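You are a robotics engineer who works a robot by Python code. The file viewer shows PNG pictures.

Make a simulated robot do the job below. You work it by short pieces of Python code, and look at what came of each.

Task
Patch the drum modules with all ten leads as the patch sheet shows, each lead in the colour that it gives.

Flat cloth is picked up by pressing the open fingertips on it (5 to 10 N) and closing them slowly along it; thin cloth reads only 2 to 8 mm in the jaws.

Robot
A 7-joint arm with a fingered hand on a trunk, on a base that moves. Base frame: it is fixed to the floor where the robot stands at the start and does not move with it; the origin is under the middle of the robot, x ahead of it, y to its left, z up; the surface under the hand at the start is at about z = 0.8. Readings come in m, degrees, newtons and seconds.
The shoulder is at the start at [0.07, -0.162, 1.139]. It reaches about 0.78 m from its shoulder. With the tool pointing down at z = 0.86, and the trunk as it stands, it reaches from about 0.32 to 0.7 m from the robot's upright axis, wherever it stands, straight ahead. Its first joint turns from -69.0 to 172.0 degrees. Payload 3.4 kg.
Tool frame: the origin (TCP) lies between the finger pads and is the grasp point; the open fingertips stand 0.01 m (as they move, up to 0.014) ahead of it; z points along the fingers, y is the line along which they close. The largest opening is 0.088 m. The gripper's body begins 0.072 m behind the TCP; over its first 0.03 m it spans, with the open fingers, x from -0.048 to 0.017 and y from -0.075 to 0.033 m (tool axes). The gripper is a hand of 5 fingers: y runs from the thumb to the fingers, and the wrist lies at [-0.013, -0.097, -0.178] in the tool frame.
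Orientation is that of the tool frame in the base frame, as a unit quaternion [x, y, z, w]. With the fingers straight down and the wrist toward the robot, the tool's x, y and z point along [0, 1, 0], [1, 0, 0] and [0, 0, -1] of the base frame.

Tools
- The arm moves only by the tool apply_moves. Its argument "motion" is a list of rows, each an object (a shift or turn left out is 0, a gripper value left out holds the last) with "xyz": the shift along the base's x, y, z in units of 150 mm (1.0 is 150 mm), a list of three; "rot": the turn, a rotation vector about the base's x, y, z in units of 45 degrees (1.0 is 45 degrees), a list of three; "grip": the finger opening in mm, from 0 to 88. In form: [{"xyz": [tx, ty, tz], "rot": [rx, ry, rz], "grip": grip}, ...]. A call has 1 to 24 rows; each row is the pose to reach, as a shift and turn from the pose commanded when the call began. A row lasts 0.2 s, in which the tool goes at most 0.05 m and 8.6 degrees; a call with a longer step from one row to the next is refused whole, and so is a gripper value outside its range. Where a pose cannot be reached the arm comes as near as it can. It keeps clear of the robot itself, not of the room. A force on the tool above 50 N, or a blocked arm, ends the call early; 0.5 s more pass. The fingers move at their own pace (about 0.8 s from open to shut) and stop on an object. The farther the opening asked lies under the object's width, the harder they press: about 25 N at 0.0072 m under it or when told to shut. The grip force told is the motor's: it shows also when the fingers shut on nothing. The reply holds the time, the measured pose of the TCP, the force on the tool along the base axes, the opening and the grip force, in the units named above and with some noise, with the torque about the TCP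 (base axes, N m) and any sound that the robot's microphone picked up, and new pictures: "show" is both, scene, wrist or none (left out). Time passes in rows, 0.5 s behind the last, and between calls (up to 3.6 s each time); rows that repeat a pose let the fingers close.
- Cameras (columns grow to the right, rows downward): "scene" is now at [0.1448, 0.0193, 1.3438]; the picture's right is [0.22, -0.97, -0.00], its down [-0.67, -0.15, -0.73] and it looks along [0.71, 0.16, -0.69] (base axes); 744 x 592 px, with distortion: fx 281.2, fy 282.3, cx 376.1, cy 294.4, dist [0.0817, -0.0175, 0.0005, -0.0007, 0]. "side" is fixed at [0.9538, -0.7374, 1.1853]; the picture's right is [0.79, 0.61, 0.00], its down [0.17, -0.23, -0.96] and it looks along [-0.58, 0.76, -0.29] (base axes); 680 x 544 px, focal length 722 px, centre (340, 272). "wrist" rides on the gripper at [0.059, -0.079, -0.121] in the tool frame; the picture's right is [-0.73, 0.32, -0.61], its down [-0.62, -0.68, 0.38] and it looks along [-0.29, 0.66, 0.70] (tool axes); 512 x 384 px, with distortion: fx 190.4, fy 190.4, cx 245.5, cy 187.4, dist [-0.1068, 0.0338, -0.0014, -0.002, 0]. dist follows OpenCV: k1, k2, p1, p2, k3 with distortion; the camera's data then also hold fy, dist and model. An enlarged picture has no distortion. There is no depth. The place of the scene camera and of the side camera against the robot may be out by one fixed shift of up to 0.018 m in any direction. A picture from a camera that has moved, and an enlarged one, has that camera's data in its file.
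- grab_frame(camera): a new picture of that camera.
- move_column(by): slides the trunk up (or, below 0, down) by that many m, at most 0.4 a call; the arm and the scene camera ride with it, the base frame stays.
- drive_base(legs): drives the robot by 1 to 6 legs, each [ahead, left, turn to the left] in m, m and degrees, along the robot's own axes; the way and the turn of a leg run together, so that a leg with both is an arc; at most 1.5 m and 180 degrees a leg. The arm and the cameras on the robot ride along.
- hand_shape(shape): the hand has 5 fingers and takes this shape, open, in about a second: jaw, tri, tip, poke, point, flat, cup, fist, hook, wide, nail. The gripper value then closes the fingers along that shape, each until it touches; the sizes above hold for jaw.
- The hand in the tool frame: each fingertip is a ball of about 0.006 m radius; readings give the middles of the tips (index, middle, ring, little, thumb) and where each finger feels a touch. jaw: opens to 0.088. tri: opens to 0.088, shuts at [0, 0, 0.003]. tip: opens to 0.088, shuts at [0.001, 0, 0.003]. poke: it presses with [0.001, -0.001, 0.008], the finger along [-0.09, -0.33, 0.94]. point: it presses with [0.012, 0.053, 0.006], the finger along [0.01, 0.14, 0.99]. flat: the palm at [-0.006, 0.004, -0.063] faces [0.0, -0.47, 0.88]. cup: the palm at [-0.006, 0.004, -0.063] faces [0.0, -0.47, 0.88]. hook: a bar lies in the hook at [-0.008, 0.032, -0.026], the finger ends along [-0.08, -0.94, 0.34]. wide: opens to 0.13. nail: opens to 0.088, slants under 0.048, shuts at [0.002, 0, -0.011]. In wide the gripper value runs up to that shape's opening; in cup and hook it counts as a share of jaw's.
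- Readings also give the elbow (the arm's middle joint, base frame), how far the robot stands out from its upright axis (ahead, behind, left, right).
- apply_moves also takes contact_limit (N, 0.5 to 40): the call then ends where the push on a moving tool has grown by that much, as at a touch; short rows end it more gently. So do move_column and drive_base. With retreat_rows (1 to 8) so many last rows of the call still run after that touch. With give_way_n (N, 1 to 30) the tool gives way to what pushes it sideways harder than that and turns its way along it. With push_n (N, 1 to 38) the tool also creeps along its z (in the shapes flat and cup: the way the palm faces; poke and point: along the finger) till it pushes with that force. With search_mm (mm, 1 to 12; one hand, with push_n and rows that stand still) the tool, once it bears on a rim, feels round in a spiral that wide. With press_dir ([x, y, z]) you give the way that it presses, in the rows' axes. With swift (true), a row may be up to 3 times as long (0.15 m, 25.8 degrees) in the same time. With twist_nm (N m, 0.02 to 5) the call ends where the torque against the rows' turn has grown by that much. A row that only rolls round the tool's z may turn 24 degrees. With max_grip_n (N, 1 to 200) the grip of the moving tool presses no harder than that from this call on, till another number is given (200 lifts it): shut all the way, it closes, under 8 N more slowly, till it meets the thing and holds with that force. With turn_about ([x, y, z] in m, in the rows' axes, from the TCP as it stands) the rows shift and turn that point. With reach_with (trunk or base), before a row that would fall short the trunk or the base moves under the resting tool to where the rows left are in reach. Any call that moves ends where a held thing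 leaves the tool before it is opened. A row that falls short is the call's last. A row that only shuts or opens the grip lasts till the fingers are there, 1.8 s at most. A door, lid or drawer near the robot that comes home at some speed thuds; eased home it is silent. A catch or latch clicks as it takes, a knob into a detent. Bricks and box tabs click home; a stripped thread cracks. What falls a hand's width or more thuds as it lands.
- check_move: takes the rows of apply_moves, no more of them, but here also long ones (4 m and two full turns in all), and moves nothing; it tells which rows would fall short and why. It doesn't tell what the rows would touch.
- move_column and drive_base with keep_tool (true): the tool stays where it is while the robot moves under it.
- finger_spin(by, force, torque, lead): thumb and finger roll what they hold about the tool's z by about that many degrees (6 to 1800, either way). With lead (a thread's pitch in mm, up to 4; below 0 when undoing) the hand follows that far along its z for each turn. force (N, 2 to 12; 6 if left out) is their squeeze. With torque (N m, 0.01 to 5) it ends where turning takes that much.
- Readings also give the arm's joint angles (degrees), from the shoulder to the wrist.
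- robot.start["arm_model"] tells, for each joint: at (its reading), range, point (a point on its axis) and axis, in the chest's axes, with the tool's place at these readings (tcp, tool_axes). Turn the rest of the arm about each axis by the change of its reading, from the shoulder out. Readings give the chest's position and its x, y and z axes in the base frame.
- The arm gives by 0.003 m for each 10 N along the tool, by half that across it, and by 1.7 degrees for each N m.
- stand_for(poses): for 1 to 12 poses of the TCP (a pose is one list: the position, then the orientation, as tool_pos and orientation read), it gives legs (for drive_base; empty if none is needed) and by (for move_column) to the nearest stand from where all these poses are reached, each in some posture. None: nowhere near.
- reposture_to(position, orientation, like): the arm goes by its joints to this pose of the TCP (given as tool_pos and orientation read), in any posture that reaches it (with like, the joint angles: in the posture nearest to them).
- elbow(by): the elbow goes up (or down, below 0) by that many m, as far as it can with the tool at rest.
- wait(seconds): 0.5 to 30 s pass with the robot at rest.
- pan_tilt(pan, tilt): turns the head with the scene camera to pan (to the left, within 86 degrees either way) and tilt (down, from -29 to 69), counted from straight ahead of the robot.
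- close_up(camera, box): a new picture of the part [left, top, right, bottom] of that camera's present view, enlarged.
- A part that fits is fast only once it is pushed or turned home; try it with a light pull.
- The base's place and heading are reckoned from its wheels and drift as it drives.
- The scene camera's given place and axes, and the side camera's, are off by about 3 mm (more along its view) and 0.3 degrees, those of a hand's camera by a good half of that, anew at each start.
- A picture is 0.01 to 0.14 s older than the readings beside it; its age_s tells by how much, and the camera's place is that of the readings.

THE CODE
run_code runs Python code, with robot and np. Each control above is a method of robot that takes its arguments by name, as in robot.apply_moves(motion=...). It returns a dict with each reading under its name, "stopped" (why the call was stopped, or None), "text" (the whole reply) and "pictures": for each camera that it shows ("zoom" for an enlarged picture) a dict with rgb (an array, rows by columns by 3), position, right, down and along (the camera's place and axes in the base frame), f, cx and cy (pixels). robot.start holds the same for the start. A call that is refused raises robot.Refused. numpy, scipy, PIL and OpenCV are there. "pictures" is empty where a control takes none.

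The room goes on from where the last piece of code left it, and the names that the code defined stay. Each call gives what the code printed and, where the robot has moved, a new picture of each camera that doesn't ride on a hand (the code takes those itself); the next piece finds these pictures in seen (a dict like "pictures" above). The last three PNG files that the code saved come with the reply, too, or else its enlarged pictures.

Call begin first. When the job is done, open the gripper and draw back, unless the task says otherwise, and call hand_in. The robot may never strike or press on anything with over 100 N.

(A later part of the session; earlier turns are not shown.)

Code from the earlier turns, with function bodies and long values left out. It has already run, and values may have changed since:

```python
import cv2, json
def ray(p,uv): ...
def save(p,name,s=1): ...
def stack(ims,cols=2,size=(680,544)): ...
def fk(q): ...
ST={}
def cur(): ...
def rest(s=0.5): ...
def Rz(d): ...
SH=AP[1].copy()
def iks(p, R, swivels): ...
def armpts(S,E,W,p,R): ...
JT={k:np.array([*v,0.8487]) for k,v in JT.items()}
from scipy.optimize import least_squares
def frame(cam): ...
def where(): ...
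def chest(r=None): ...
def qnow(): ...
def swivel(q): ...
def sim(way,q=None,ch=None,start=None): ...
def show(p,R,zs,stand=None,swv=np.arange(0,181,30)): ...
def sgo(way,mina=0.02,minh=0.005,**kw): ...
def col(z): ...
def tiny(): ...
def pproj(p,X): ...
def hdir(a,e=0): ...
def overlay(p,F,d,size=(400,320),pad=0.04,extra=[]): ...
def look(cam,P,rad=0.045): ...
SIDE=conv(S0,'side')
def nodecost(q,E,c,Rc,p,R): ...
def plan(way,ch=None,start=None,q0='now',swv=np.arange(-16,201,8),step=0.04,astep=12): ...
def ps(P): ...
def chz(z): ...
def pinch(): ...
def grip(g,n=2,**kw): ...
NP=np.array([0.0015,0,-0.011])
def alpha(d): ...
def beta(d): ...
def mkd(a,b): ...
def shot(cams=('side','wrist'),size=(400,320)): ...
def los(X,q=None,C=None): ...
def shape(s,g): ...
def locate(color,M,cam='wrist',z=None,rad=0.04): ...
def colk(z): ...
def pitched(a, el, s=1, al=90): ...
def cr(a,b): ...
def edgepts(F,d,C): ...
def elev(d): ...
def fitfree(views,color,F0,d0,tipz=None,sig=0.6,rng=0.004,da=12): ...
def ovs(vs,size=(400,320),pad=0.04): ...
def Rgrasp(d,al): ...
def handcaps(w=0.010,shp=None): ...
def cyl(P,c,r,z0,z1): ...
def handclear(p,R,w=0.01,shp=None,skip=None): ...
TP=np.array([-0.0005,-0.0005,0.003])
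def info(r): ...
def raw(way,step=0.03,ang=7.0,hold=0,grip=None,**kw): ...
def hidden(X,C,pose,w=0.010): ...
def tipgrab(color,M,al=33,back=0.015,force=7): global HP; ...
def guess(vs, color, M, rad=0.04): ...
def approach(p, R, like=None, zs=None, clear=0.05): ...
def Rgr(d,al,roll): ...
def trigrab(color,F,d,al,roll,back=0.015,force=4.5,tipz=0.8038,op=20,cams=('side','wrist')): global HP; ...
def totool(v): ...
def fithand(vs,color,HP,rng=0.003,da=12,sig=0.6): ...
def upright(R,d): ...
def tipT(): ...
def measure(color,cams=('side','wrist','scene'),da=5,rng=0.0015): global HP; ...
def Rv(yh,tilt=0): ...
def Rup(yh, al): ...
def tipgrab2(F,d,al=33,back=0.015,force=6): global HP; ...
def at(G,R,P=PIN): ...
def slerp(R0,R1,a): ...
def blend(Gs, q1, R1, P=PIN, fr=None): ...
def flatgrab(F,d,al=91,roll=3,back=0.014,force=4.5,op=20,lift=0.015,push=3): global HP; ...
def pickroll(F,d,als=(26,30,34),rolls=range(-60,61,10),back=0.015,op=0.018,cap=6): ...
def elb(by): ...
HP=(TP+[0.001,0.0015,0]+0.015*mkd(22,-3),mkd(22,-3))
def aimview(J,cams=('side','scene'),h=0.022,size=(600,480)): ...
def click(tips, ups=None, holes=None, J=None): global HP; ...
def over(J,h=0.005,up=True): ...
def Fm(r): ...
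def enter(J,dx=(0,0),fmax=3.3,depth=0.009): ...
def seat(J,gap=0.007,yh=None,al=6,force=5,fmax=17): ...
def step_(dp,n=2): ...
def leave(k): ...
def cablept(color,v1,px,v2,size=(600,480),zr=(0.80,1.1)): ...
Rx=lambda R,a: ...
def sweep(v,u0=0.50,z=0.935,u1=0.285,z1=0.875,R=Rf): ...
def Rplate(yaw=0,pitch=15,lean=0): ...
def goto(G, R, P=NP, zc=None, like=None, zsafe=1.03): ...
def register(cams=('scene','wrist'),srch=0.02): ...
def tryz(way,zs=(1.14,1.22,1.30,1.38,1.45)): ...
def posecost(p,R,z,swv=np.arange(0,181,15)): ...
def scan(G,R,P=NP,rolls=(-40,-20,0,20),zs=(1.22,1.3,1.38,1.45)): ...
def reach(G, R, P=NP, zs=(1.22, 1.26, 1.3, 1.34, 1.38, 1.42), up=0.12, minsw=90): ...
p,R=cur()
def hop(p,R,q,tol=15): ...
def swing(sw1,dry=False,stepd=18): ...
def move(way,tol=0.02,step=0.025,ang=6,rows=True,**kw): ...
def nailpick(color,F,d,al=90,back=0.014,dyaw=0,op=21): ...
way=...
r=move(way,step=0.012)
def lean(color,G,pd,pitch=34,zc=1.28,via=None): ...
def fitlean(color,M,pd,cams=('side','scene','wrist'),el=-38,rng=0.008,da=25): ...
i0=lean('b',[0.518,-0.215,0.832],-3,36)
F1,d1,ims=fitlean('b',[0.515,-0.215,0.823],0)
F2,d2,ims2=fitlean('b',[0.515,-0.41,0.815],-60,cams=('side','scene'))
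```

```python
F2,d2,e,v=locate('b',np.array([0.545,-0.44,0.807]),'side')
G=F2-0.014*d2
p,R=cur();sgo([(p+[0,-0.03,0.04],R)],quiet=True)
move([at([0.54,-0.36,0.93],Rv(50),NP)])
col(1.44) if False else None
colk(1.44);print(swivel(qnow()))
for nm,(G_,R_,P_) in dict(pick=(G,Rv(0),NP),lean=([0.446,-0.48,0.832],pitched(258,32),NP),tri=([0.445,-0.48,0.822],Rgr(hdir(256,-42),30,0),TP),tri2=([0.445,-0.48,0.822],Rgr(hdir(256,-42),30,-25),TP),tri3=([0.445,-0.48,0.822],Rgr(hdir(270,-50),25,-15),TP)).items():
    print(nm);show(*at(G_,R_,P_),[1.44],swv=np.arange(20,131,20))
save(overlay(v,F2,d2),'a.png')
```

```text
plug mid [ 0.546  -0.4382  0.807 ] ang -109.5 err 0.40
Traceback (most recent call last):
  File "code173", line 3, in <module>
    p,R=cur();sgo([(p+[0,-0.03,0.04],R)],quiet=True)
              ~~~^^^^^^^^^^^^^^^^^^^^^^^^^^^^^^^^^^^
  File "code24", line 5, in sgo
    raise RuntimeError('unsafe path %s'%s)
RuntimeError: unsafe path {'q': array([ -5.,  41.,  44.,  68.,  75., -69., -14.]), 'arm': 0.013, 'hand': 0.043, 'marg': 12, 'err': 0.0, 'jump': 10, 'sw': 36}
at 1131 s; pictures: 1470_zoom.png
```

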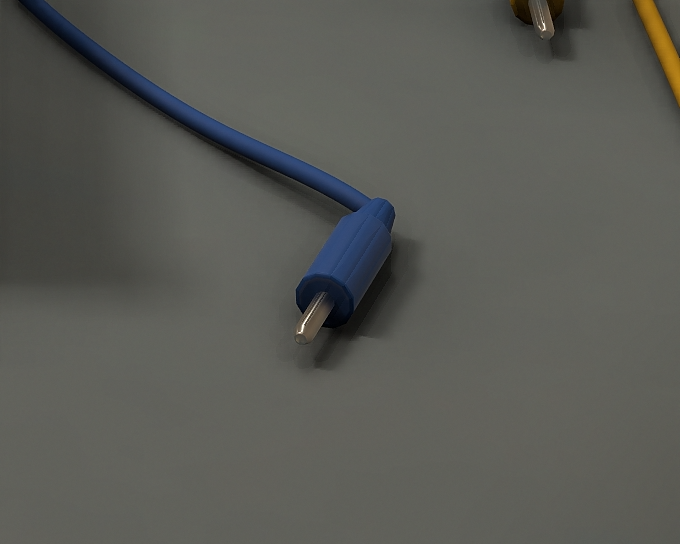

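```python
p,R=cur();sgo([(p+[-0.005,-0.02,0.03],Rv(85))],quiet=True,mina=0.01)
move([at([0.54,-0.36,0.93],Rv(50),NP)])
colk(1.44);print(swivel(qnow()))
for nm,(G_,R_,P_) in dict(pick=(G,Rv(0),NP),lean=([0.446,-0.48,0.832],pitched(258,32),NP),tri=([0.445,-0.48,0.822],Rgr(hdir(256,-42),30,0),TP),tri2=([0.445,-0.48,0.822],Rgr(hdir(256,-42),30,-25),TP),tri3=([0.445,-0.48,0.822],Rgr(hdir(270,-50),25,-15),TP)).items():
    print(nm);show(*at(G_,R_,P_),[1.44],swv=np.arange(20,131,20))
tiny()
```

```text
Traceback (most recent call last):
  File "code174", line 2, in <module>
    move([at([0.54,-0.36,0.93],Rv(50),NP)])
    ~~~~^^^^^^^^^^^^^^^^^^^^^^^^^^^^^^^^^^^
  File "code169", line 7, in move
    if not P['ok'] or P['jump']>50 or P['marg']<5: raise RuntimeError('no plan %s | sim %s'%(ps(P),s))
                                                   ^^^^^^^^^^^^^^^^^^^^^^^^^^^^^^^^^^^^^^^^^^^^^^^^^^^
RuntimeError: no plan {'ok': True, 'cost': 3.0, 'arm': 0.075, 'hand': 0.112, 'self': 0.121, 'marg': 1, 'jump': 19, 'q0': array([-19.,  44.,  28.,  99.,  31., -65.,  29.]), 'q1': array([-36.,  40.,  33., 119.,  17., -80.,  63.])} | sim {'q': array([-33.,  36.,  34., 119.,  16., -81.,  58.]), 'arm': 0.093, 'hand': 0.112, 'marg': 0, 'err': 0.0, 'jump': 20, 'sw': 59}
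at 1133 s; pictures: scene, side
```

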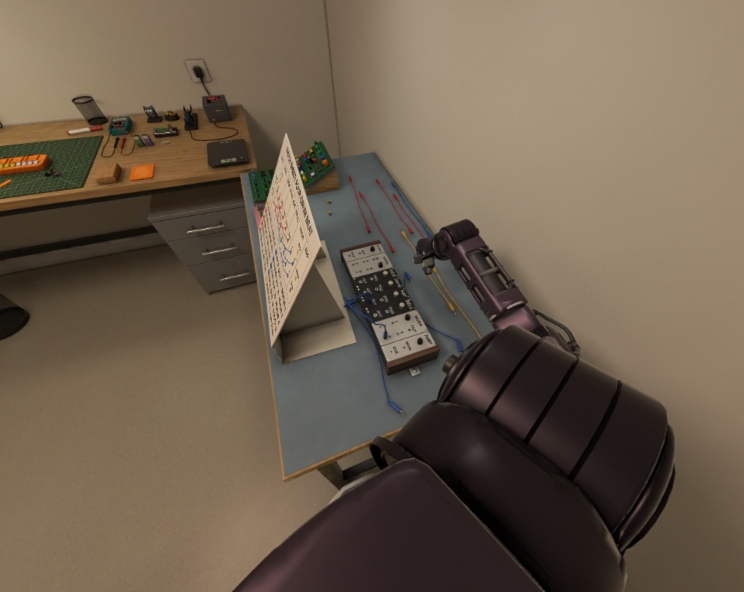

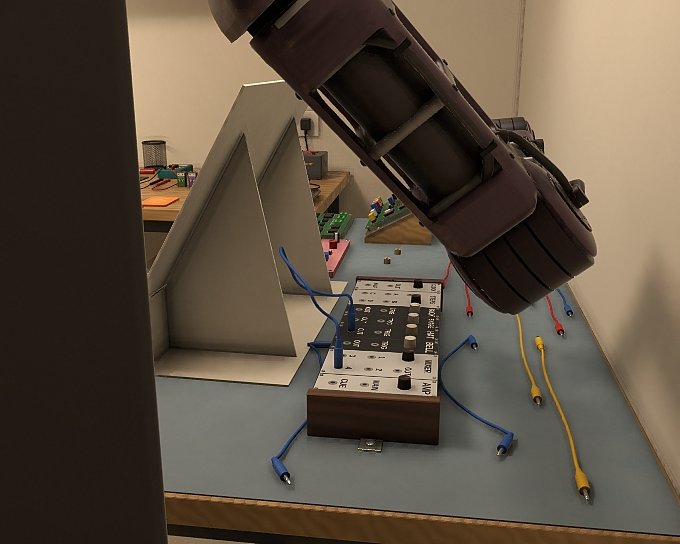

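```python
col(1.44)
move([at([0.54,-0.30,0.97],Rv(70),NP),at([0.54,-0.39,0.90],Rv(30),NP)]);print(swivel(qnow()))
for nm,(G_,R_,P_) in dict(pick=(G,Rv(0),NP),lean=([0.446,-0.48,0.832],pitched(258,32),NP),tri=([0.445,-0.48,0.822],Rgr(hdir(256,-42),30,0),TP),tri2=([0.445,-0.48,0.822],Rgr(hdir(256,-42),30,-25),TP),tri3=([0.445,-0.48,0.822],Rgr(hdir(270,-50),25,-15),TP)).items():
    print(nm);show(*at(G_,R_,P_),[1.44],swv=np.arange(20,131,20))
tiny()
```

```text
t=1139 tcp [ 0.5393 -0.3913  0.8901] F [-0.5  0.1 -0.2] w 0.0207 g 0.0 elb [ 0.406 -0.694  1.144] q [-14, 9, 35, 85, -17, -58, 62] 
27.184077583627705
pick
 z 1.44 sw  20 [ -3.   9.  36.  54. -33. -55.  99.] cl 0.020 self 0.058 m 26
 z 1.44 sw  20 [ -3.   9.  36.  54. 147.  55. -81.] cl 0.020 self 0.058 m 17
 z 1.44 sw  40 [ -7.  17.  19.  54. -22. -59. 109.] cl 0.020 self 0.075 m 21
 z 1.44 sw  60 [ -9.  25.   1.  54. -10. -62. 120.] cl 0.020 self 0.095 m 19
 z 1.44 sw  80 [ -7.  33. -18.  54.   3. -62. 131.] cl 0.020 self 0.113 m 18
 z 1.44 sw 100 [ -2.  41. -39.  54.  15. -61. 142.] cl 0.020 self 0.129 m 20
 z 1.44 sw 120 [  7.  46. -63.  54.  27. -57. 153.] cl 0.020 self 0.139 m 19
 z 1.44 sw 120 [   7.   46.  -63.   54. -153.   57.  -27.] cl 0.020 self 0.139 m 10
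lean
 z 1.44 sw  20 [-21.   2.   9.  74. -51. -60. 159.] cl 0.045 self 0.001 m 13
 z 1.44 sw  20 [-21.   2.   9.  74. 129.  60. -21.] cl 0.045 self 0.001 m 20
 z 1.44 sw  40 [-21.  13.  -8.  74. 140.  69. -11.] cl 0.045 self 0.043 m 11
tri
 z 1.44 sw 120 [ 28.  45. -91.  63.  64. -72. 156.] cl 0.018 self 0.137 m 9
 z 1.44 sw 120 [  28.   45.  -91.   63. -116.   72.  -24.] cl 0.018 self 0.137 m 9
tri2
 z 1.44 sw  80 [-11.  39. -22.  76.  28. -75. 118.] cl 0.014 self 0.128 m 6
 z 1.44 sw  80 [ -11.   39.  -22.   76. -152.   75.  -62.] cl 0.014 self 0.128 m 6
 z 1.44 sw 100 [ -3.  48. -45.  76.  39. -68. 130.] cl 0.014 self 0.148 m 13
 z 1.44 sw 100 [  -3.   48.  -45.   76. -141.   68.  -50.] cl 0.014 self 0.148 m 13
 z 1.44 sw 120 [ 13.  54. -74.  76.  49. -58. 140.] cl 0.014 self 0.159 m 22
 z 1.44 sw 120 [  13.   54.  -74.   76. -131.   58.  -40.] cl 0.014 self 0.159 m 22
tri3
 z 1.44 sw 100 [  2.  47. -54.  78.  29. -74. 136.] cl 0.017 self 0.144 m 7
 z 1.44 sw 100 [   2.   47.  -54.   78. -151.   74.  -44.] cl 0.017 self 0.144 m 7
 z 1.44 sw 120 [ 18.  51. -83.  78.  40. -66. 148.] cl 0.017 self 0.152 m 15
 z 1.44 sw 120 [  18.   51.  -83.   78. -140.   66.  -32.] cl 0.017 self 0.152 m 15
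at 1139 s; pictures: scene, side, t.png
```

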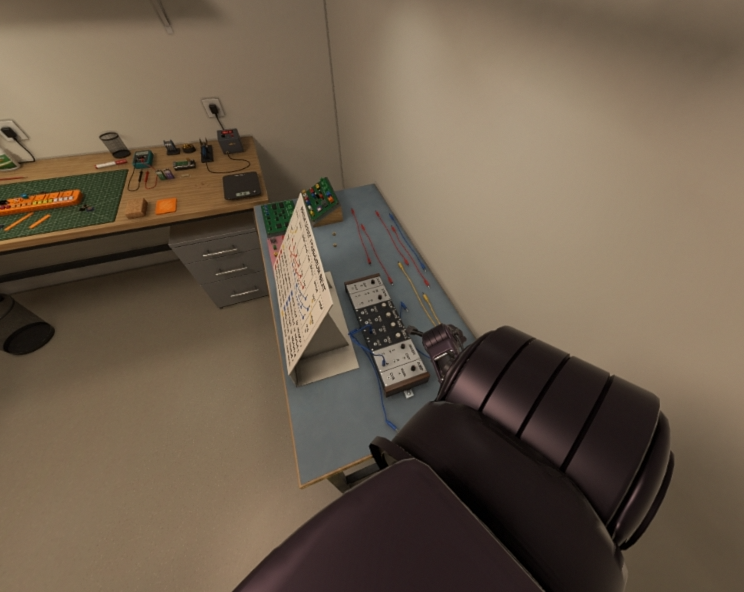

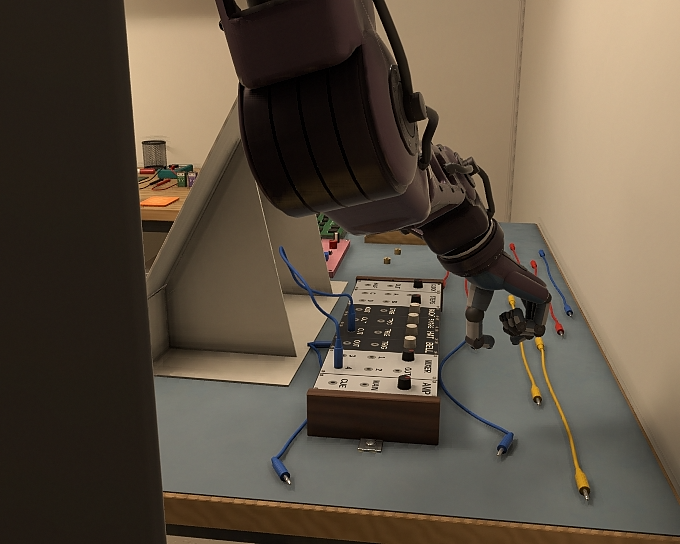

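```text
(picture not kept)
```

```python
swing(75)
nailpick('b',F2,d2,90,dyaw=18);i0=ST['im']
Rl=Rx(pitched(282,15),15)
way=[at([0.53,-0.455,0.875],Rx(Rv(10),12),NP),at([0.46,-0.475,0.885],Rx(Rv(12),18),NP),at([0.452,-0.485,0.843],Rl,NP)]
print(sim(way),handclear(*way[-1],0.02,'nail'))
r=move(way,step=0.012);info(r)
save(stack([i0,look('side',np.array([0.48,-0.40,0.84]),0.1),frame('wrist')],3,(450,360)),'a.png')
```

```text
t=1142 tcp [ 0.5408 -0.3897  0.8906] F [ 0.3 -0.2 -0.1] w 0.0207 g 0.1 elb [ 0.527 -0.658  1.205] q [-23, 38, 0, 85, -2, -64, 101] 
plug mid [ 0.5451 -0.4407  0.807 ] ang -109.2 err 0.31
(15.1, 'cheek', [4, -37, -40])
touch [ 0.5465 -0.4383  0.809 ] True
w 0.0063 g 5.1 F [ 0.5  0.4 -0.3] tips [[4.6, 6.7, -11.2], [2.4, -10.7, -11.5]] touch [[3.9, 2.9, -11.0], [2.3, -6.9, -11.4]]  
{'q': array([-32.,  18.,   6.,  89.,  -9., -51., 117.]), 'arm': 0.119, 'hand': 0.044, 'marg': 7, 'err': 0.0, 'jump': 9, 'sw': 67} [(25.1, 'cheek', [4, 35, -19]), (26.4, 'case', [3, 31, -15]), (28.1, 'mat', [3, 27, -11])]
t=1154 tcp [ 0.4482 -0.4844  0.8316] F [-0.  -0.4  0.7] w 0.0044 g 4.9 elb [ 0.465 -0.76   1.173] q [-32, 17, 6, 88, -10, -50, 117] 
w 0.0044 g 4.9 F [-0.  -0.4  0.7] tips [[2.9, 7.5, -10.5], [3.3, -11.0, -11.5]] touch [[3.9, 3.6, -9.9], [2.7, -8.1, -11.4]]
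at 1155 s; pictures: scene, side, a.png
```

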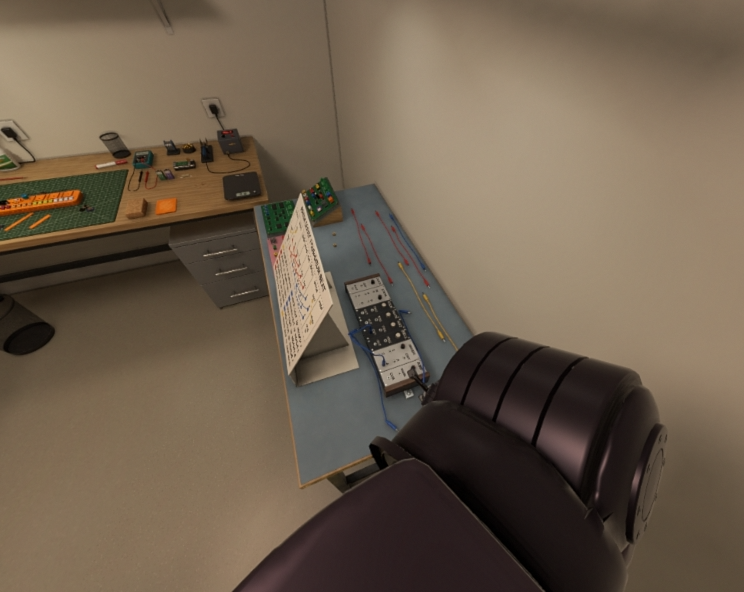

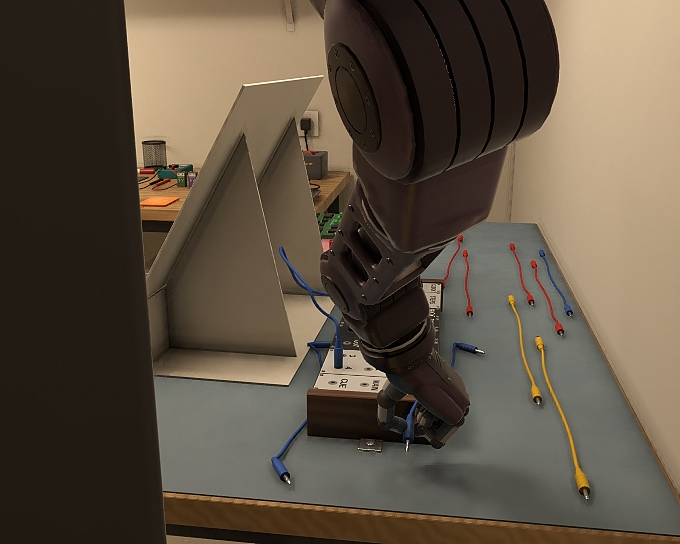

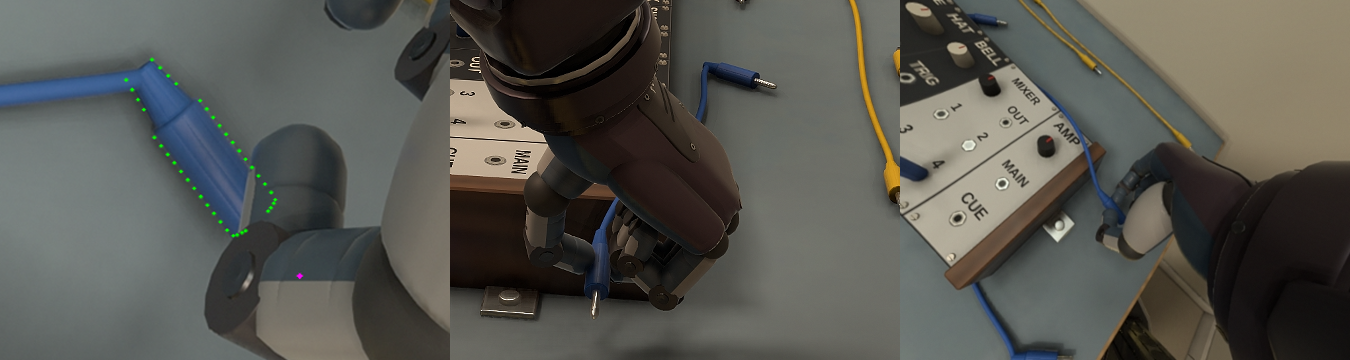

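```python
Rl=Rx(pitched(280,22),15)
sgo([at([0.442,-0.484,0.834],Rl,NP)],step=0.005,ang=3,hold=1,minh=0)
grip(20,4)
p,R=ST['cmd'];raw([(p+[0,-0.008,0.02],R),(p+[0.0,-0.008,0.05],R)],step=0.008,hold=2)
M=np.array([0.442,-0.48,0.822]);vs=[look(c,M,0.05) for c in('side','wrist')]
F1,d1=fitfree(vs,'b',M+0.013*hdir(275,-45),hdir(275,-45),tipz=0.8038,rng=0.008,da=25)
save(stack(ovs(vs,(500,400),0.05),2,(500,400)),'a.png')
```

```text
t=1156 tcp [ 0.4389 -0.4815  0.822 ] F [ 1.1 -0.2 -1.6] w 0.0056 g 5.0 elb [ 0.444 -0.77   1.171] q [-31, 12, 8, 85, -19, -42, 124] 
tip [ 0.4365 -0.4974  0.8029] ang -104.2 el -45.0 n 73 score 0.047 offs [ 0.3 -0.2 -0.1  0.6]
at 1159 s; pictures: scene, side, a.png
```

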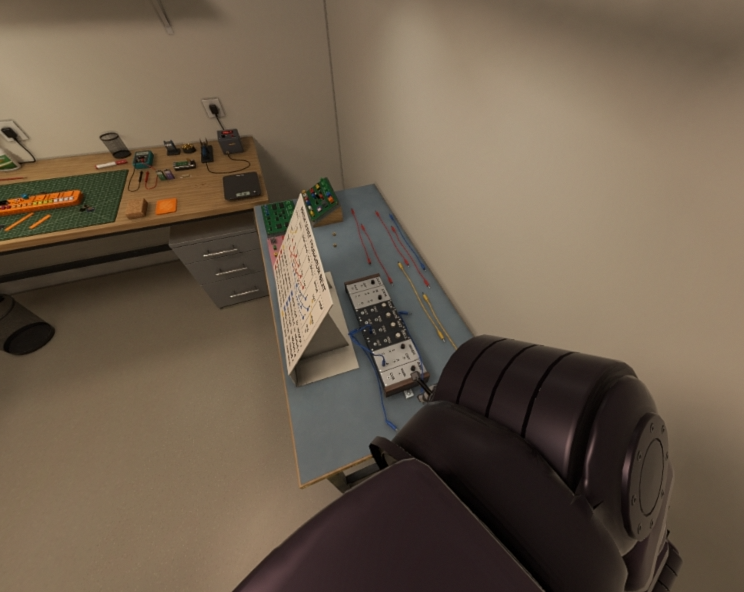

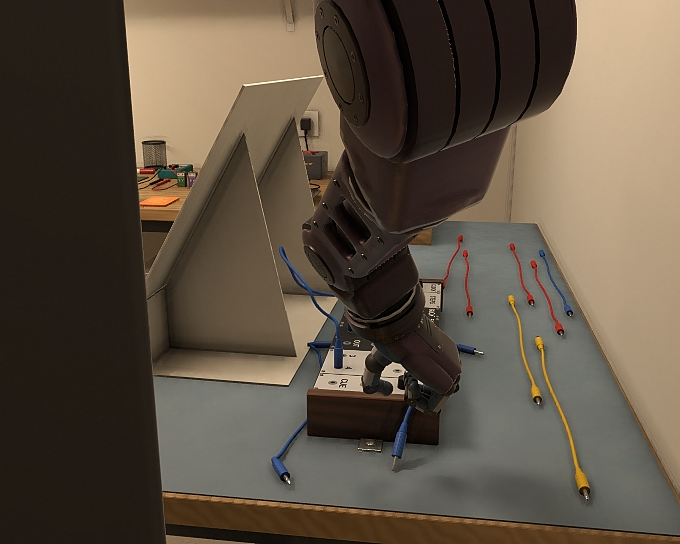

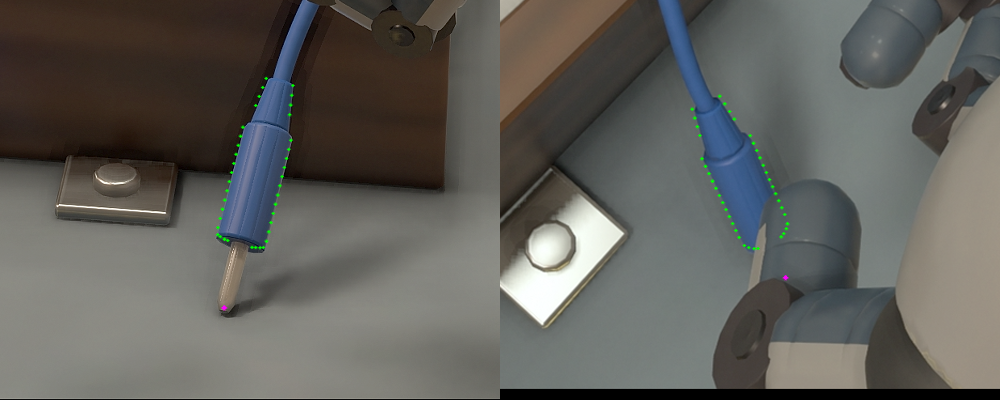

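```python
def pickgrasp(F,d,zs=None,als=(24,28,32),rolls=range(-60,61,10),back=0.015,op=0.018,pref=0,sws=np.arange(30,126,10)):
    out=[];zs=zs or [chest()[0][2]]
    for al in als:
        for roll in rolls:
            Rk=Rgr(d,al,roll);p=F-back*d-Rk@TP;c=handclear(p,Rk,op,'tri')[0]
            if c[0]<2: continue
            for z in zs:
                cc,Rc=chz(z);b=None
                for s,q,E in iks(Rc.T@(p-cc),Rc.T@Rk,sws):
                    n=nodecost(q,E,cc,Rc,p,Rk);k=n[0]+0.1*abs(q-qnow()).sum()
                    if n[4]>8 and (b is None or k<b[0]): b=(k,s,q,n[4])
                if b: out.append((b[0]*2+max(0,7-c[0])*0.6+0.08*al+0.015*abs(roll-pref)+abs(z-chest()[0][2])*3,al,roll,round(z,3),b[1],np.degrees(b[2]).round(0),round(b[3]),c))
    out.sort(key=lambda o:o[0])
    for o in out[:3]: print(np.round(o[0],1),*o[1:])
    return out[0][1:6]
def trigrab(color,F,d,al,roll,back=0.015,force=3.5,op=18,cams=('side','wrist'),refit=True):
    global HP
    G=F-back*d;ims=[]
    if refit:
        vs=[look(c,G,0.04) for c in cams];F,d=fitfree(vs,color,F,d,tipz=0.8035,rng=0.002,da=6);ims=ovs(vs);save(stack(ims,2,(400,320)),'a.png')
    Rk=Rgr(d,al,roll);p=F-back*d-Rk@TP;hc=handclear(p,Rk,op/1e3);print(hc[0]);assert hc[0][0]>1.0
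    sgo([(p-Rk[:,2]*0.03,Rk)],grip=op,quiet=True,minh=-0.001)
    r=raw([(p,Rk)],step=0.004,hold=2,contact_limit=2);assert not r['stopped'],r['text']
    r=grip(0,8,max_grip_n=force);info(r);assert all(r['touch'][i] is not None for i in(0,1,4)),'not in the groove'
    HP=(TP+[0.002,0.002,0]+0.014*mkd(16,-5),mkd(16,-5))
    p,R=ST['cmd'];r=raw([(p+[0,0,0.03],R)],step=0.008,hold=1);info(r)
    return ims
al,roll,z,sw,q=pickgrasp(F1,d1,pref=-20)
Rk=Rgr(d1,al,roll);pk=F1-0.015*d1-Rk@TP
p,R=ST['cmd'];sgo([(p+[0.02,0,0.02],R)],quiet=True);shape('tri',18)
swing(min(sw,110),True)
print(sim([(pk-Rk[:,2]*0.05,Rk)]),ps(plan([(pk-Rk[:,2]*0.05,Rk),(pk,Rk)],swv=np.arange(8,137,8))));tiny()
```

```text
3.4 28 -20 1.442 120 [ 19.  52. -81.  73.  51. -61. 146.] 20 (8.0, 'cheek', [7, 26, -43])
3.8 32 -20 1.442 120 [ 16.  53. -79.  76.  46. -61. 152.] 20 (9.9, 'mat', [7, 15, 3])
3.8 32 -30 1.442 110 [ -1.  52. -54.  79.  37. -59. 137.] 22 (6.6, 'cheek', [7, 26, -43])
92 [-43.  30.  -1. 104. -12. -55. 138.] [ 0.11   0.095  0.079 22.778] 18
110 [-41.  43. -14. 104. -12. -58. 156.] [ 0.077  0.095  0.114 15.63 ] 18
{'q': array([ -6.,  50., -34.,  85.,  37., -81., 132.]), 'arm': 0.108, 'hand': 0.058, 'marg': 0, 'err': 0.0, 'jump': 20, 'sw': 91} {'ok': True, 'cost': 5.6, 'arm': 0.093, 'hand': 0.017, 'self': 0.083, 'marg': 2, 'jump': 17, 'q0': array([-38.,  30.,   0., 103.,  -1., -64., 128.]), 'q1': array([  6.,  49., -57.,  74.,  42., -69., 139.])}
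at 1163 s; pictures: scene, side, t.png
```

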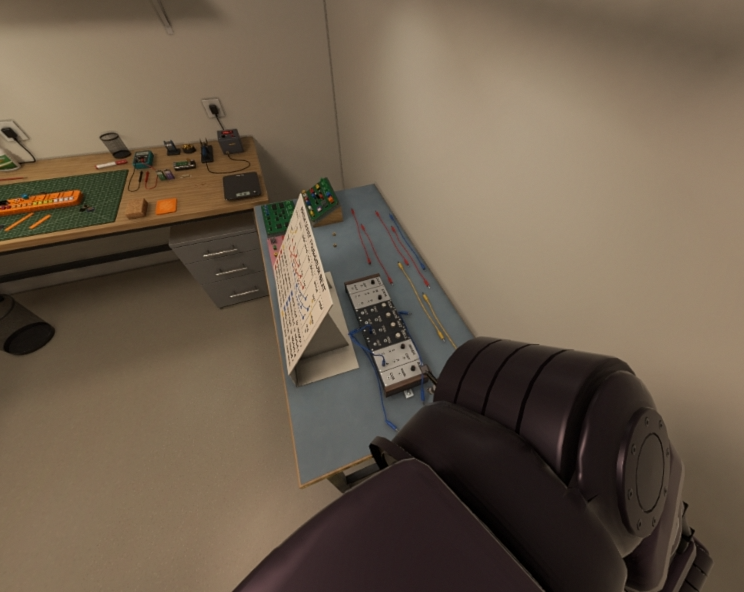

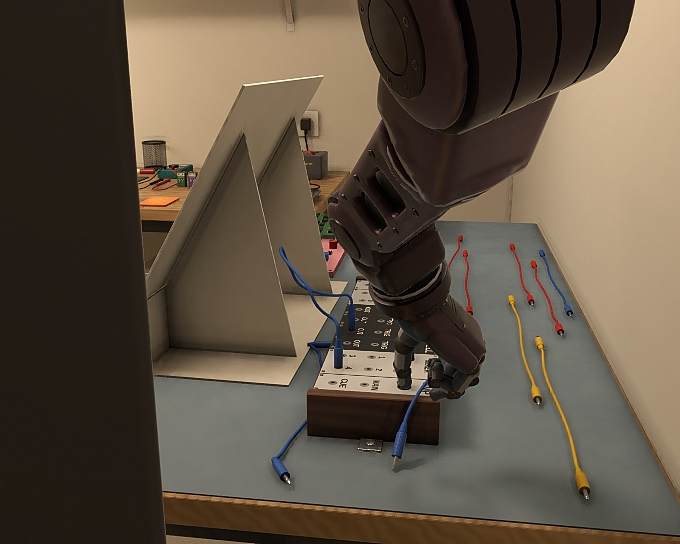

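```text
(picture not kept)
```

```python
swing(108)
w=[(pk-Rk[:,2]*0.045+[0,-0.005,0],Rk)];print(sim(w),sim(w+[(pk,Rk)]))
move(w)
if swivel(qnow())<115: swing(118)
ims=trigrab('b',F1,d1,al,roll)
save(stack(ims+shot(),2,(400,320)),'a.png')
```

```text
t=1165 tcp [ 0.4596 -0.4908  0.8945] F [ 0.5  0.8 -0.3] w 0.0185 g 0.1 elb [ 0.552 -0.737  1.242] q [-43, 38, -9, 105, -13, -57, 150] 
{'q': array([ -7.,  49., -33.,  85.,  35., -81., 131.]), 'arm': 0.086, 'hand': 0.055, 'marg': 0, 'err': 0.0, 'jump': 14, 'sw': 90} {'q': array([ -4.,  42., -36.,  74.,  32., -76., 129.]), 'arm': 0.086, 'hand': 0.017, 'marg': 0, 'err': 0.0, 'jump': 14, 'sw': 86}
planner
t=1168 tcp [ 0.4533 -0.4689  0.8679] F [-0.5 -0.4 -0.1] w 0.0185 g 0.0 elb [ 0.537 -0.557  1.249] q [1, 56, -50, 86, 43, -75, 140] 
t=1169 tcp [ 0.4544 -0.4691  0.8675] F [-0.1 -0.4 -1.5] w 0.0185 g 0.0 elb [ 0.533 -0.524  1.267] q [14, 60, -71, 86, 49, -68, 146] 
tip [ 0.4369 -0.4996  0.8033] ang -103.8 el -43.9 n 80 score 0.064 offs [ 0.1 -1.1  0.1  0.4]
(8.7, 'cheek', [7, 26, -43])
w 0.0033 g 2.7 F [-0.4 -0.5  0.8] tips [[6.4, 5.2, 2.5], [-7.2, 6.9, 3.7], [-0.1, -10.3, 2.2]] touch [[4.7, 2.8, 1.2], [-4.7, 2.2, 4.5], [-1.0, -6.0, 1.8]]  
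w 0.0022 g 3.0 F [-0.2  0.5 -1. ] tips [[8.0, 5.0, 3.0], [-8.9, 5.5, 3.4], [0.2, -10.8, 3.7]] touch [[4.6, 4.1, -0.4], [-4.4, 2.9, 4.4], [-0.8, -4.9, 2.7]]
at 1176 s; pictures: scene, side, a.png
```

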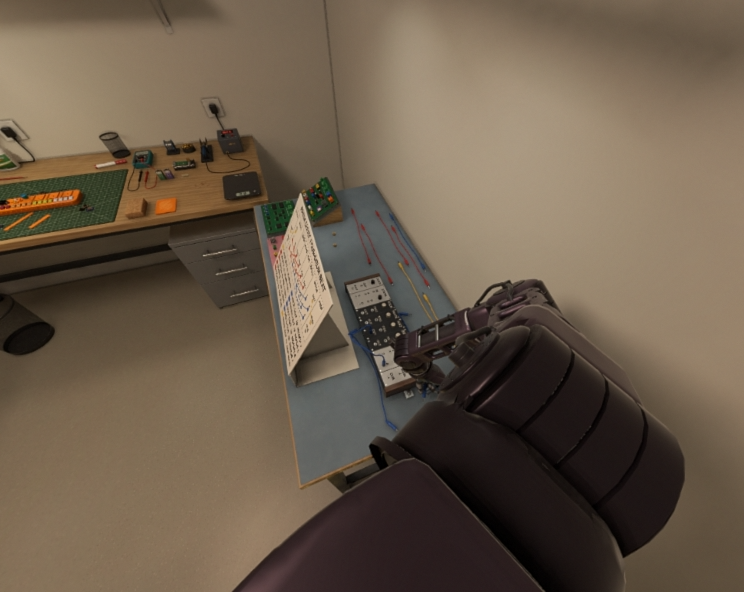

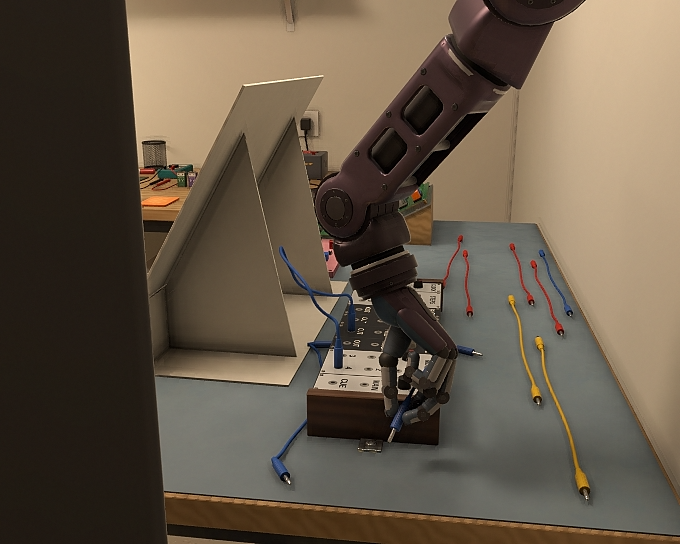

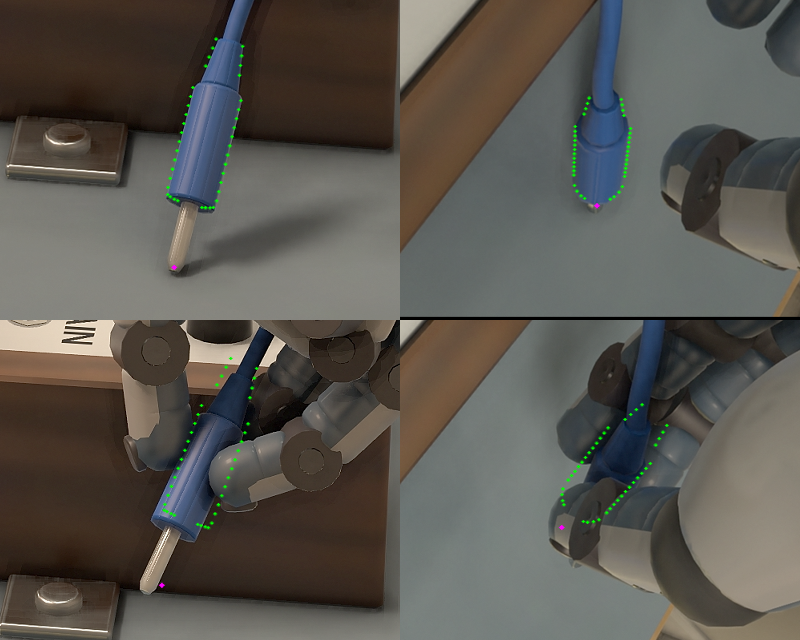

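```python
HC=frame('scene')['position']-[0,0,chest()[0][2]];print(HC)
def losq(X,q,z,C):
    c,Rc=chz(z);p,R,pts,ax=fk(q);P,r=armpts(c+Rc@SH,c+Rc@pts[3],c+Rc@pts[5],c+Rc@p,Rc@R);P,r=P[:17],r[:17].copy();r[:3]=0.075
    v=(X-C)/np.linalg.norm(X-C);return (np.linalg.norm(np.cross(P-C,v),axis=1)-r).min()
def jackposes(k,yhs,zs=(1.22,1.28,1.34,1.40),al=14,h=0.04,top=6):
    J=JT[k];out=[];tip=TP+[0.002,0.002,0]+0.028*mkd(al,-5)
    for yh in yhs:
        R=upright(Rup(yh,al),mkd(al,-5));X=J+[0,0,h];p=X-R@tip;pts=np.array([X,X+[0,0,0.004],X+[0,0,0.008]]);hc=handclear(J-[0,0,0.007]-R@tip,R,0.012,'tri',skip=k)[0]
        for z in zs:
            C=HC+[0,0,z];vh=int((~hidden(pts,C,(p,R))).sum());cc,Rc=chz(z);b=None
            for s,q,E in iks(Rc.T@(p-cc),Rc.T@R,np.arange(30,126,10)):
                n=nodecost(q,E,cc,Rc,p,R);ls,lh=losq(X,q,z,SIDE['position']),losq(X,q,z,C);S2=iks(Rc.T@(p-[0,0,0.05]-cc),Rc.T@R,[s])
                if not S2 or n[4]<9 or n[2]<0.01 or np.degrees(S2[0][1][3])<22: continue
                k_=n[0]+3*(ls<0.015)+2*(lh<0.01)+0.05*abs(q-qnow()).sum()
                if b is None or k_<b[0]: b=(k_,s,np.degrees(q).round(0).astype(int).tolist(),round(ls,3),round(lh,3))
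            if b: out.append((round(b[0]+0.5*(3-vh)+max(0,6-hc[0])*0.5,1),yh,z,vh,hc[:2])+b[1:])
    out.sort(key=lambda o:o[0])
    for yh in yhs:
        o=[o for o in out if o[1]==yh];print(*(o[0] if o else [yh,'none']))
    return out
o=jackposes('M3',(20,30,40,50,60,75));tiny()
```

```text
[ 0.2239 -0.688   0.1865]
20 none
30 none
4.1 40 1.4 0 (9.1, 'M4') 30 [-15, 17, 2, 105, -23, -71, 89] 0.025 -0.028
4.3 50 1.4 0 (5.0, 'M4') 30 [-18, 15, 7, 106, -19, -61, 76] 0.02 -0.021
6.0 60 1.4 0 (1.4, 'M4') 90 [-8, 56, -37, 106, -10, -63, 120] 0.089 -0.005
5.4 75 1.34 0 (-1.6, 'M4') 120 [22, 77, -76, 117, -8, -56, 131] 0.086 0.023
at 1177 s; pictures: t.png
```

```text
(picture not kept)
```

```python
def aimview(J=None,cams=('side',),h=0.025,size=(500,400),keep=False):
    p,R=cur();X=p+R@tipT();C=X+[0,0,0.007] if J is None or X[2]-J[2]>0.02 else (X+J)/2+[0,0,0.005]
    if not keep: ST['av']=[]
    for c in cams:
        Cc=p+R@(HP[0]-0.016*HP[1]) if c=='wrist' else C
        v=look(c,Cc,h*1.15);c0=pproj(v,Cc[None])[0];D=(Cc-v['position'])@v['along'];s=size[0]/(2*h*v['f']/D)
        A=np.array([[s,0,size[0]/2-s*c0[0]],[0,s,size[1]/2-s*c0[1]]]);im=cv2.warpAffine((255*(v['rgb']/255.)**0.7).astype('u1'),A,size,flags=cv2.INTER_CUBIC)
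        for Y,cl in((X,(255,0,255)),(J,(0,255,255)),(p+R@HP[0],(0,255,0)),(p+R@(HP[0]-0.034*HP[1]) if c=='wrist' else None,(255,255,0))):
            if Y is None: continue
            uv=A@[*pproj(v,Y[None])[0],1];cv2.circle(im,tuple(int(round(t*8)) for t in uv),14,cl,-1,cv2.LINE_AA,3)
            if 0<uv[0]<size[0] and 0<uv[1]<size[1]: print(c,uv.round(0).astype(int),end=' ')
        print();ST['av'].append((v,A,im))
    ims=[a[2] for a in ST['av']];save(np.hstack(ims) if len(ims)<4 else stack(ims,2,size),'a.png')
def click(tips,ups=None,lines=None,w=None):
    # per view of aimview (each with its own hand pose): pin tip, a point higher on the axis, or two axis points
    global HP
    obs=[];N=[];L=[]
    for i,(v,A,im) in enumerate(ST['av']):
        t=totool(v);un=lambda q:np.linalg.solve(A[:,:2],np.array(q,float)-A[:,2]);rn=lambda q:(lambda d:d/np.linalg.norm(d))(ray(t,un(q)));wi=1 if w is None else w[i]
        if i<len(tips) and tips[i] is not None:
            obs.append((t['position'],rn(tips[i]),wi))
            if ups and ups[i] is not None: n=cr(rn(tips[i]),rn(ups[i]));N.append(wi*n/np.linalg.norm(n))
        if lines and i in lines: L+=[(t['position'],rn(q)) for q in lines[i]]
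    ts=[t for i,t in enumerate(ST['r'].get('touch') or []) if i in(0,1,4) and t is not None]
    c0=np.mean(ts,axis=0)+[0.0005,0.0005,0] if len(ts)==3 else TP+[0.001,0.0015,0];X0=tipT();d0=HP[1]
    def f(x):
        X=X0+x[:3]/1e3;d=d0+np.array([x[3],x[4],0])/57.3;d/=np.linalg.norm(d);e=[]
        for o,r_,wi in obs: e+=list(cr(X-o,r_)*1e3/0.3*wi)
        for o,r_ in L: n=cr(d,r_);e.append((X-o)@n/np.linalg.norm(n)*1e3/0.5)
        e+=[n@d*57.3/1.2 for n in N];e+=list(cr(c0-X,d)*1e3/1.5);e+=list(x[:3]/6)+list(x[3:]/12)
        return np.array(e),X,d
    s=least_squares(lambda x:f(x)[0],np.zeros(5));e,X,d=f(s.x);HP=(X-0.014*d,d);p,R=cur()
    print('tip',p+R@X,'tilt',np.degrees((R@d)[:2]).round(1),'| tool tip',(X*1e3).round(1),'alpha %.1f beta %.1f'%(alpha(d),beta(d)),'cost %.1f'%s.cost)
def Rfor(yh): return upright(Rup(yh,alpha(HP[1])),HP[1])
def tipat(X,R): return (np.array(X,float)-R@tipT(),R)
HP=(TP+[0.0,0.001,0]+0.015*mkd(18,-10),mkd(18,-10));J=JT['M3']
w1=[tipat([0.445,-0.46,0.875],slerp(cur()[1],Rfor(15),0.5)),tipat([0.43,-0.39,0.895],Rfor(15))];w2=[tipat(J+[0.003,0,0.042],Rfor(45))]
print(sim(w1),sim(w1+w2))
r=move(w1,step=0.012,ang=4);rest();info(r);aimview()
r=move(w2,step=0.01,ang=4);rest();info(r);aimview(J,('side','wrist'),keep=True)
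```

```text
{'q': array([ 17.,  55., -78., 100.,   5., -81., 172.]), 'arm': 0.103, 'hand': 0.059, 'marg': 0, 'err': 0.0692, 'jump': 10, 'sw': 105} {'q': array([ 23.,  55., -85.,  95.,  -9., -77., 157.]), 'arm': 0.103, 'hand': 0.059, 'marg': 0, 'err': 0.0692, 'jump': 18, 'sw': 109}
Traceback (most recent call last):
  File "code181", line 39, in <module>
    r=move(w1,step=0.012,ang=4);rest();info(r);aimview()
  File "code169", line 7, in move
    if not P['ok'] or P['jump']>50 or P['marg']<5: raise RuntimeError('no plan %s | sim %s'%(ps(P),s))
                                                   ^^^^^^^^^^^^^^^^^^^^^^^^^^^^^^^^^^^^^^^^^^^^^^^^^^^
RuntimeError: no plan {'ok': True, 'cost': 28.4, 'arm': 0.103, 'hand': 0.071, 'self': 0.01, 'marg': 1, 'jump': 77, 'q0': array([  1.,  57., -54.,  94.,  31., -78., 151.]), 'q1': array([-20.,  15.,   1.,  98., -37., -77., 117.])} | sim {'q': array([ 17.,  55., -78., 100.,   5., -81., 172.]), 'arm': 0.103, 'hand': 0.059, 'marg': 0, 'err': 0.0692, 'jump': 10, 'sw': 105}
at 1177 s; pictures: none, as the robot has not moved
```

```python
def standcost(s,p,R,zs=np.arange(1.14,1.451,0.06),sws=np.arange(30,126,15)):
    b=(99,0,0)
    for z in zs:
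        c=np.array([s[0],s[1],z]);Rc=Rz(s[2])
        for sw,q,E in iks(Rc.T@(p-c),Rc.T@R,sws):
            n=nodecost(q,E,c,Rc,p,R)
            if n[0]<b[0]: b=(n[0],z,sw)
    return b
poses={'pickR':at([0.54,-0.465,0.807],Rv(5),NP),'leanC':at([0.442,-0.484,0.834],Rx(pitched(280,22),15),NP),'triC':at([0.442,-0.48,0.822],Rgr(hdir(256,-45),28,-20),TP),
 'pickL':at([0.52,-0.2,0.807],Rv(70),NP),'leanB22':at([0.518,-0.22,0.835],pitched(0,22),NP),'triB22':at([0.515,-0.22,0.822],Rgr(hdir(10,-42),28,15),TP)}
for k,yh in(('M3',20),('M3',45),('M2',40),('S_O',60),('S_O',110),('K_O',60),('K_O',110)): poses[k+'_'+str(yh)]=at(JT[k]+[0,0,0.06],upright(Rup(yh,14),mkd(14,-6)),TP)
stands=[where(),[0.146,-0.847,93],[0.19,-0.87,105],[0.21,-0.89,115],[0.12,-0.85,105],[0.17,-0.85,115]]
for k,(p,R) in poses.items(): print('%8s'%k,' | '.join('%4.1f z%.2f s%3d'%standcost(s,p,R) for s in stands))
tiny()
```

```text
pickR  0.0 z1.44 s 45 |  0.0 z1.38 s120 |  0.0 z1.44 s 30 |  0.0 z1.44 s 30 |  0.0 z1.38 s120 |  0.0 z1.44 s 30
   leanC  0.0 z1.38 s 90 |  0.0 z1.38 s 30 |  0.0 z1.44 s 45 |  0.0 z1.44 s 45 |  0.0 z1.32 s105 |  0.0 z1.38 s 75
    triC  0.1 z1.44 s120 |  0.0 z1.44 s120 |  0.0 z1.44 s120 |  0.0 z1.44 s120 |  0.0 z1.44 s120 |  0.0 z1.44 s120
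   pickL  0.0 z1.20 s 75 |  0.0 z1.14 s 60 |  0.0 z1.14 s 75 |  0.0 z1.14 s 75 |  0.0 z1.14 s 60 |  0.0 z1.14 s 75
 leanB22  0.0 z1.20 s 60 |  0.0 z1.14 s 60 |  0.0 z1.14 s 60 |  0.0 z1.14 s 60 |  0.1 z1.14 s 75 |  0.0 z1.14 s 75
  triB22  0.0 z1.20 s 45 |  0.0 z1.14 s 45 |  0.0 z1.14 s 75 |  0.0 z1.14 s 75 |  0.0 z1.14 s 60 |  0.0 z1.14 s 60
   M3_20  1.0 z1.44 s 30 |  0.4 z1.44 s 30 |  0.4 z1.44 s120 |  0.5 z1.44 s120 |  0.2 z1.44 s 30 |  0.5 z1.44 s 30
   M3_45  0.0 z1.44 s 30 |  0.0 z1.44 s 30 |  0.0 z1.44 s 30 |  0.0 z1.44 s 30 |  0.0 z1.44 s 30 |  0.0 z1.44 s 30
   M2_40  0.0 z1.44 s 45 |  0.0 z1.44 s 30 |  0.0 z1.44 s 30 |  0.0 z1.44 s 30 |  0.0 z1.44 s 30 |  0.0 z1.44 s 30
  S_O_60  0.0 z1.32 s120 |  0.0 z1.14 s105 |  0.0 z1.20 s105 |  0.0 z1.20 s105 |  0.0 z1.14 s105 |  0.0 z1.20 s105
 S_O_110  0.0 z1.14 s120 |  0.0 z1.14 s 75 |  0.0 z1.14 s 75 |  0.0 z1.14 s 75 |  0.0 z1.14 s 75 |  0.0 z1.14 s 75
  K_O_60  0.0 z1.32 s 90 |  0.0 z1.14 s105 |  0.0 z1.14 s105 |  0.0 z1.14 s105 |  0.0 z1.14 s105 |  0.0 z1.14 s105
 K_O_110  0.0 z1.14 s 75 |  0.0 z1.14 s 75 |  0.0 z1.14 s 75 |  0.0 z1.14 s 75 |  0.0 z1.14 s 75 |  0.0 z1.14 s 75
at 1177 s; pictures: t.png
```

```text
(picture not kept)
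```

```python
for yh in(35,45,55,70):
    w=[tipat([0.445,-0.46,0.875],slerp(cur()[1],Rfor(yh),0.5)),tipat([0.42,-0.38,0.895],Rfor(yh)),tipat(J+[0.003,0,0.042],Rfor(yh)),tipat(J-[0,0,0.007],Rfor(yh))]
    print(yh,handclear(*w[-1],0.012,'tri')[0],sim(w),ps(plan(w,swv=np.arange(8,137,8))))
print(info(rest()));tiny()
```

```text
35 (7.9, 'M4', [-22, -2, -29]) {'q': array([  5.,  39., -52.,  79., -19., -73., 146.]), 'arm': 0.094, 'hand': 0.054, 'marg': 0, 'err': 0.0001, 'jump': 23, 'sw': 78} {'ok': True, 'cost': 7.2, 'arm': 0.088, 'hand': 0.054, 'self': 0.065, 'marg': 0, 'jump': 16, 'q0': array([  8.,  59., -65.,  92.,  37., -72., 150.]), 'q1': array([-10.,  16.,  -8.,  79., -40., -58., 116.])}
45 (7.5, 'M4', [0, -21, -18]) {'q': array([ 17.,  47., -78.,  81., -14., -70., 157.]), 'arm': 0.09, 'hand': 0.054, 'marg': 5, 'err': 0.0, 'jump': 7, 'sw': 104} {'ok': True, 'cost': 5.2, 'arm': 0.082, 'hand': 0.054, 'self': 0.098, 'marg': 6, 'jump': 13, 'q0': array([  7.,  59., -64.,  92.,  36., -71., 149.]), 'q1': array([-10.,  28., -22.,  81., -34., -56., 123.])}
55 (3.3, 'M4', [0, -21, -18]) {'q': array([ 15.,  49., -78.,  82., -21., -62., 155.]), 'arm': 0.086, 'hand': 0.054, 'marg': 10, 'err': 0.0, 'jump': 8, 'sw': 111} {'ok': True, 'cost': 3.7, 'arm': 0.077, 'hand': 0.054, 'self': 0.135, 'marg': 9, 'jump': 14, 'q0': array([  6.,  59., -63.,  92.,  35., -71., 147.]), 'q1': array([ -2.,  43., -47.,  81., -29., -56., 138.])}
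70 (-1.3, 'M4', [0, -21, -18]) {'q': array([ 13.,  53., -77.,  80., -33., -50., 154.]), 'arm': 0.077, 'hand': 0.054, 'marg': 12, 'err': 0.0, 'jump': 8, 'sw': 120} {'ok': True, 'cost': 3.0, 'arm': 0.067, 'hand': 0.054, 'self': 0.153, 'marg': 13, 'jump': 12, 'q0': array([ 16.,  60., -77.,  91.,  40., -66., 151.]), 'q1': array([  6.,  52., -65.,  80., -35., -47., 148.])}
w 0.0020 g 3.1 F [ 0.   1.  -0.3] tips [[8.0, 5.0, 3.0], [-8.9, 5.5, 3.4], [0.2, -10.8, 3.7]] touch [[5.4, 3.7, 1.1], [-5.0, 2.3, 3.8], [-0.4, -5.1, 3.1]]  
None
at 1177 s; pictures: scene, side, t.png
```

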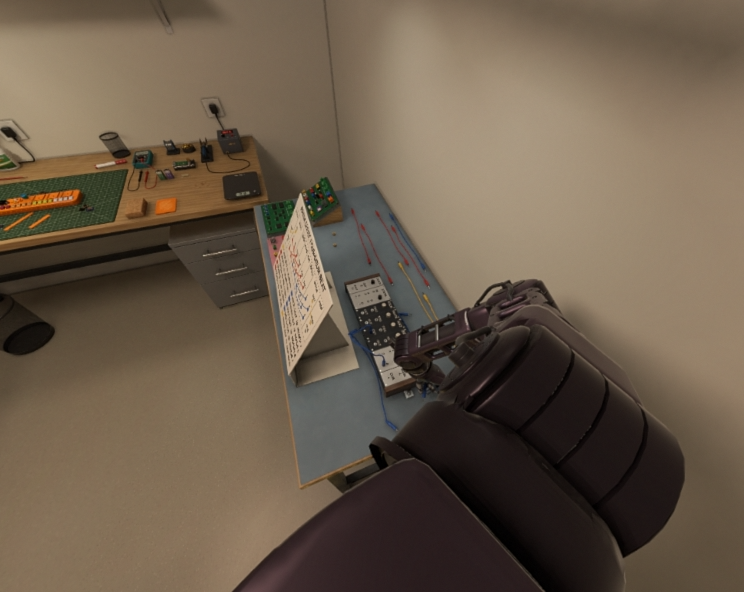

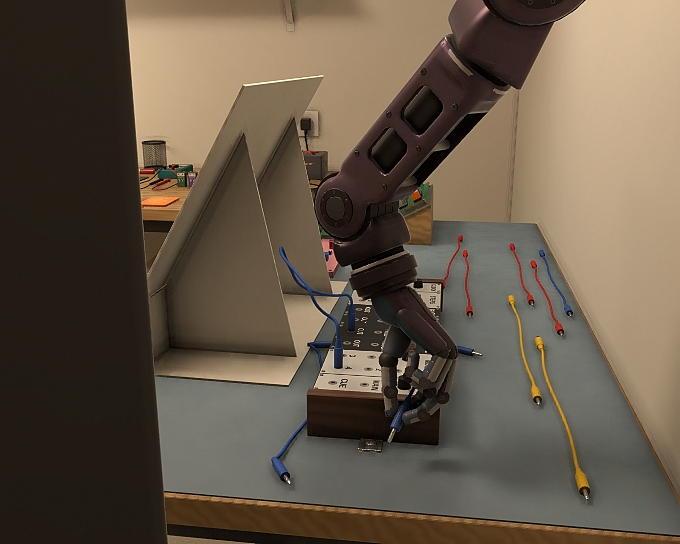

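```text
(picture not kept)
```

```python
import inspect
J=JT['M3'];yh=68
way=[tipat([0.445,-0.46,0.875],slerp(cur()[1],Rfor(yh),0.5)), tipat([0.42,-0.38,0.895],Rfor(yh)), tipat(J+[0.003,0,0.042],Rfor(yh))]
print(sim(way))
r=move(way,step=0.015,ang=5);info(r)
aimview(J,cams=('side','wrist'))
```

```text
{'q': array([ 14.,  61., -77.,  95., -26., -56., 149.]), 'arm': 0.079, 'hand': 0.054, 'marg': 12, 'err': 0.0, 'jump': 7, 'sw': 120}
t=1182 tcp [ 0.3698 -0.3374  0.9239] F [-0.3  0.7 -0.7] w 0.0032 g 2.9 elb [ 0.538 -0.524  1.278] q [14, 61, -78, 95, -26, -57, 150] 
w 0.0032 g 2.9 F [-0.3  0.7 -0.7] tips [[6.2, 3.7, 2.7], [-8.9, 5.5, 3.4], [0.3, -9.7, 1.8]] touch [[5.0, 4.2, -0.4], [-4.8, 3.1, 4.0], [0.1, -5.9, 3.4]]  
side [250 266] side [251 134] 
wrist [147 344] wrist [192 281] wrist [325  96]
at 1182 s; pictures: scene, side, a.png
```

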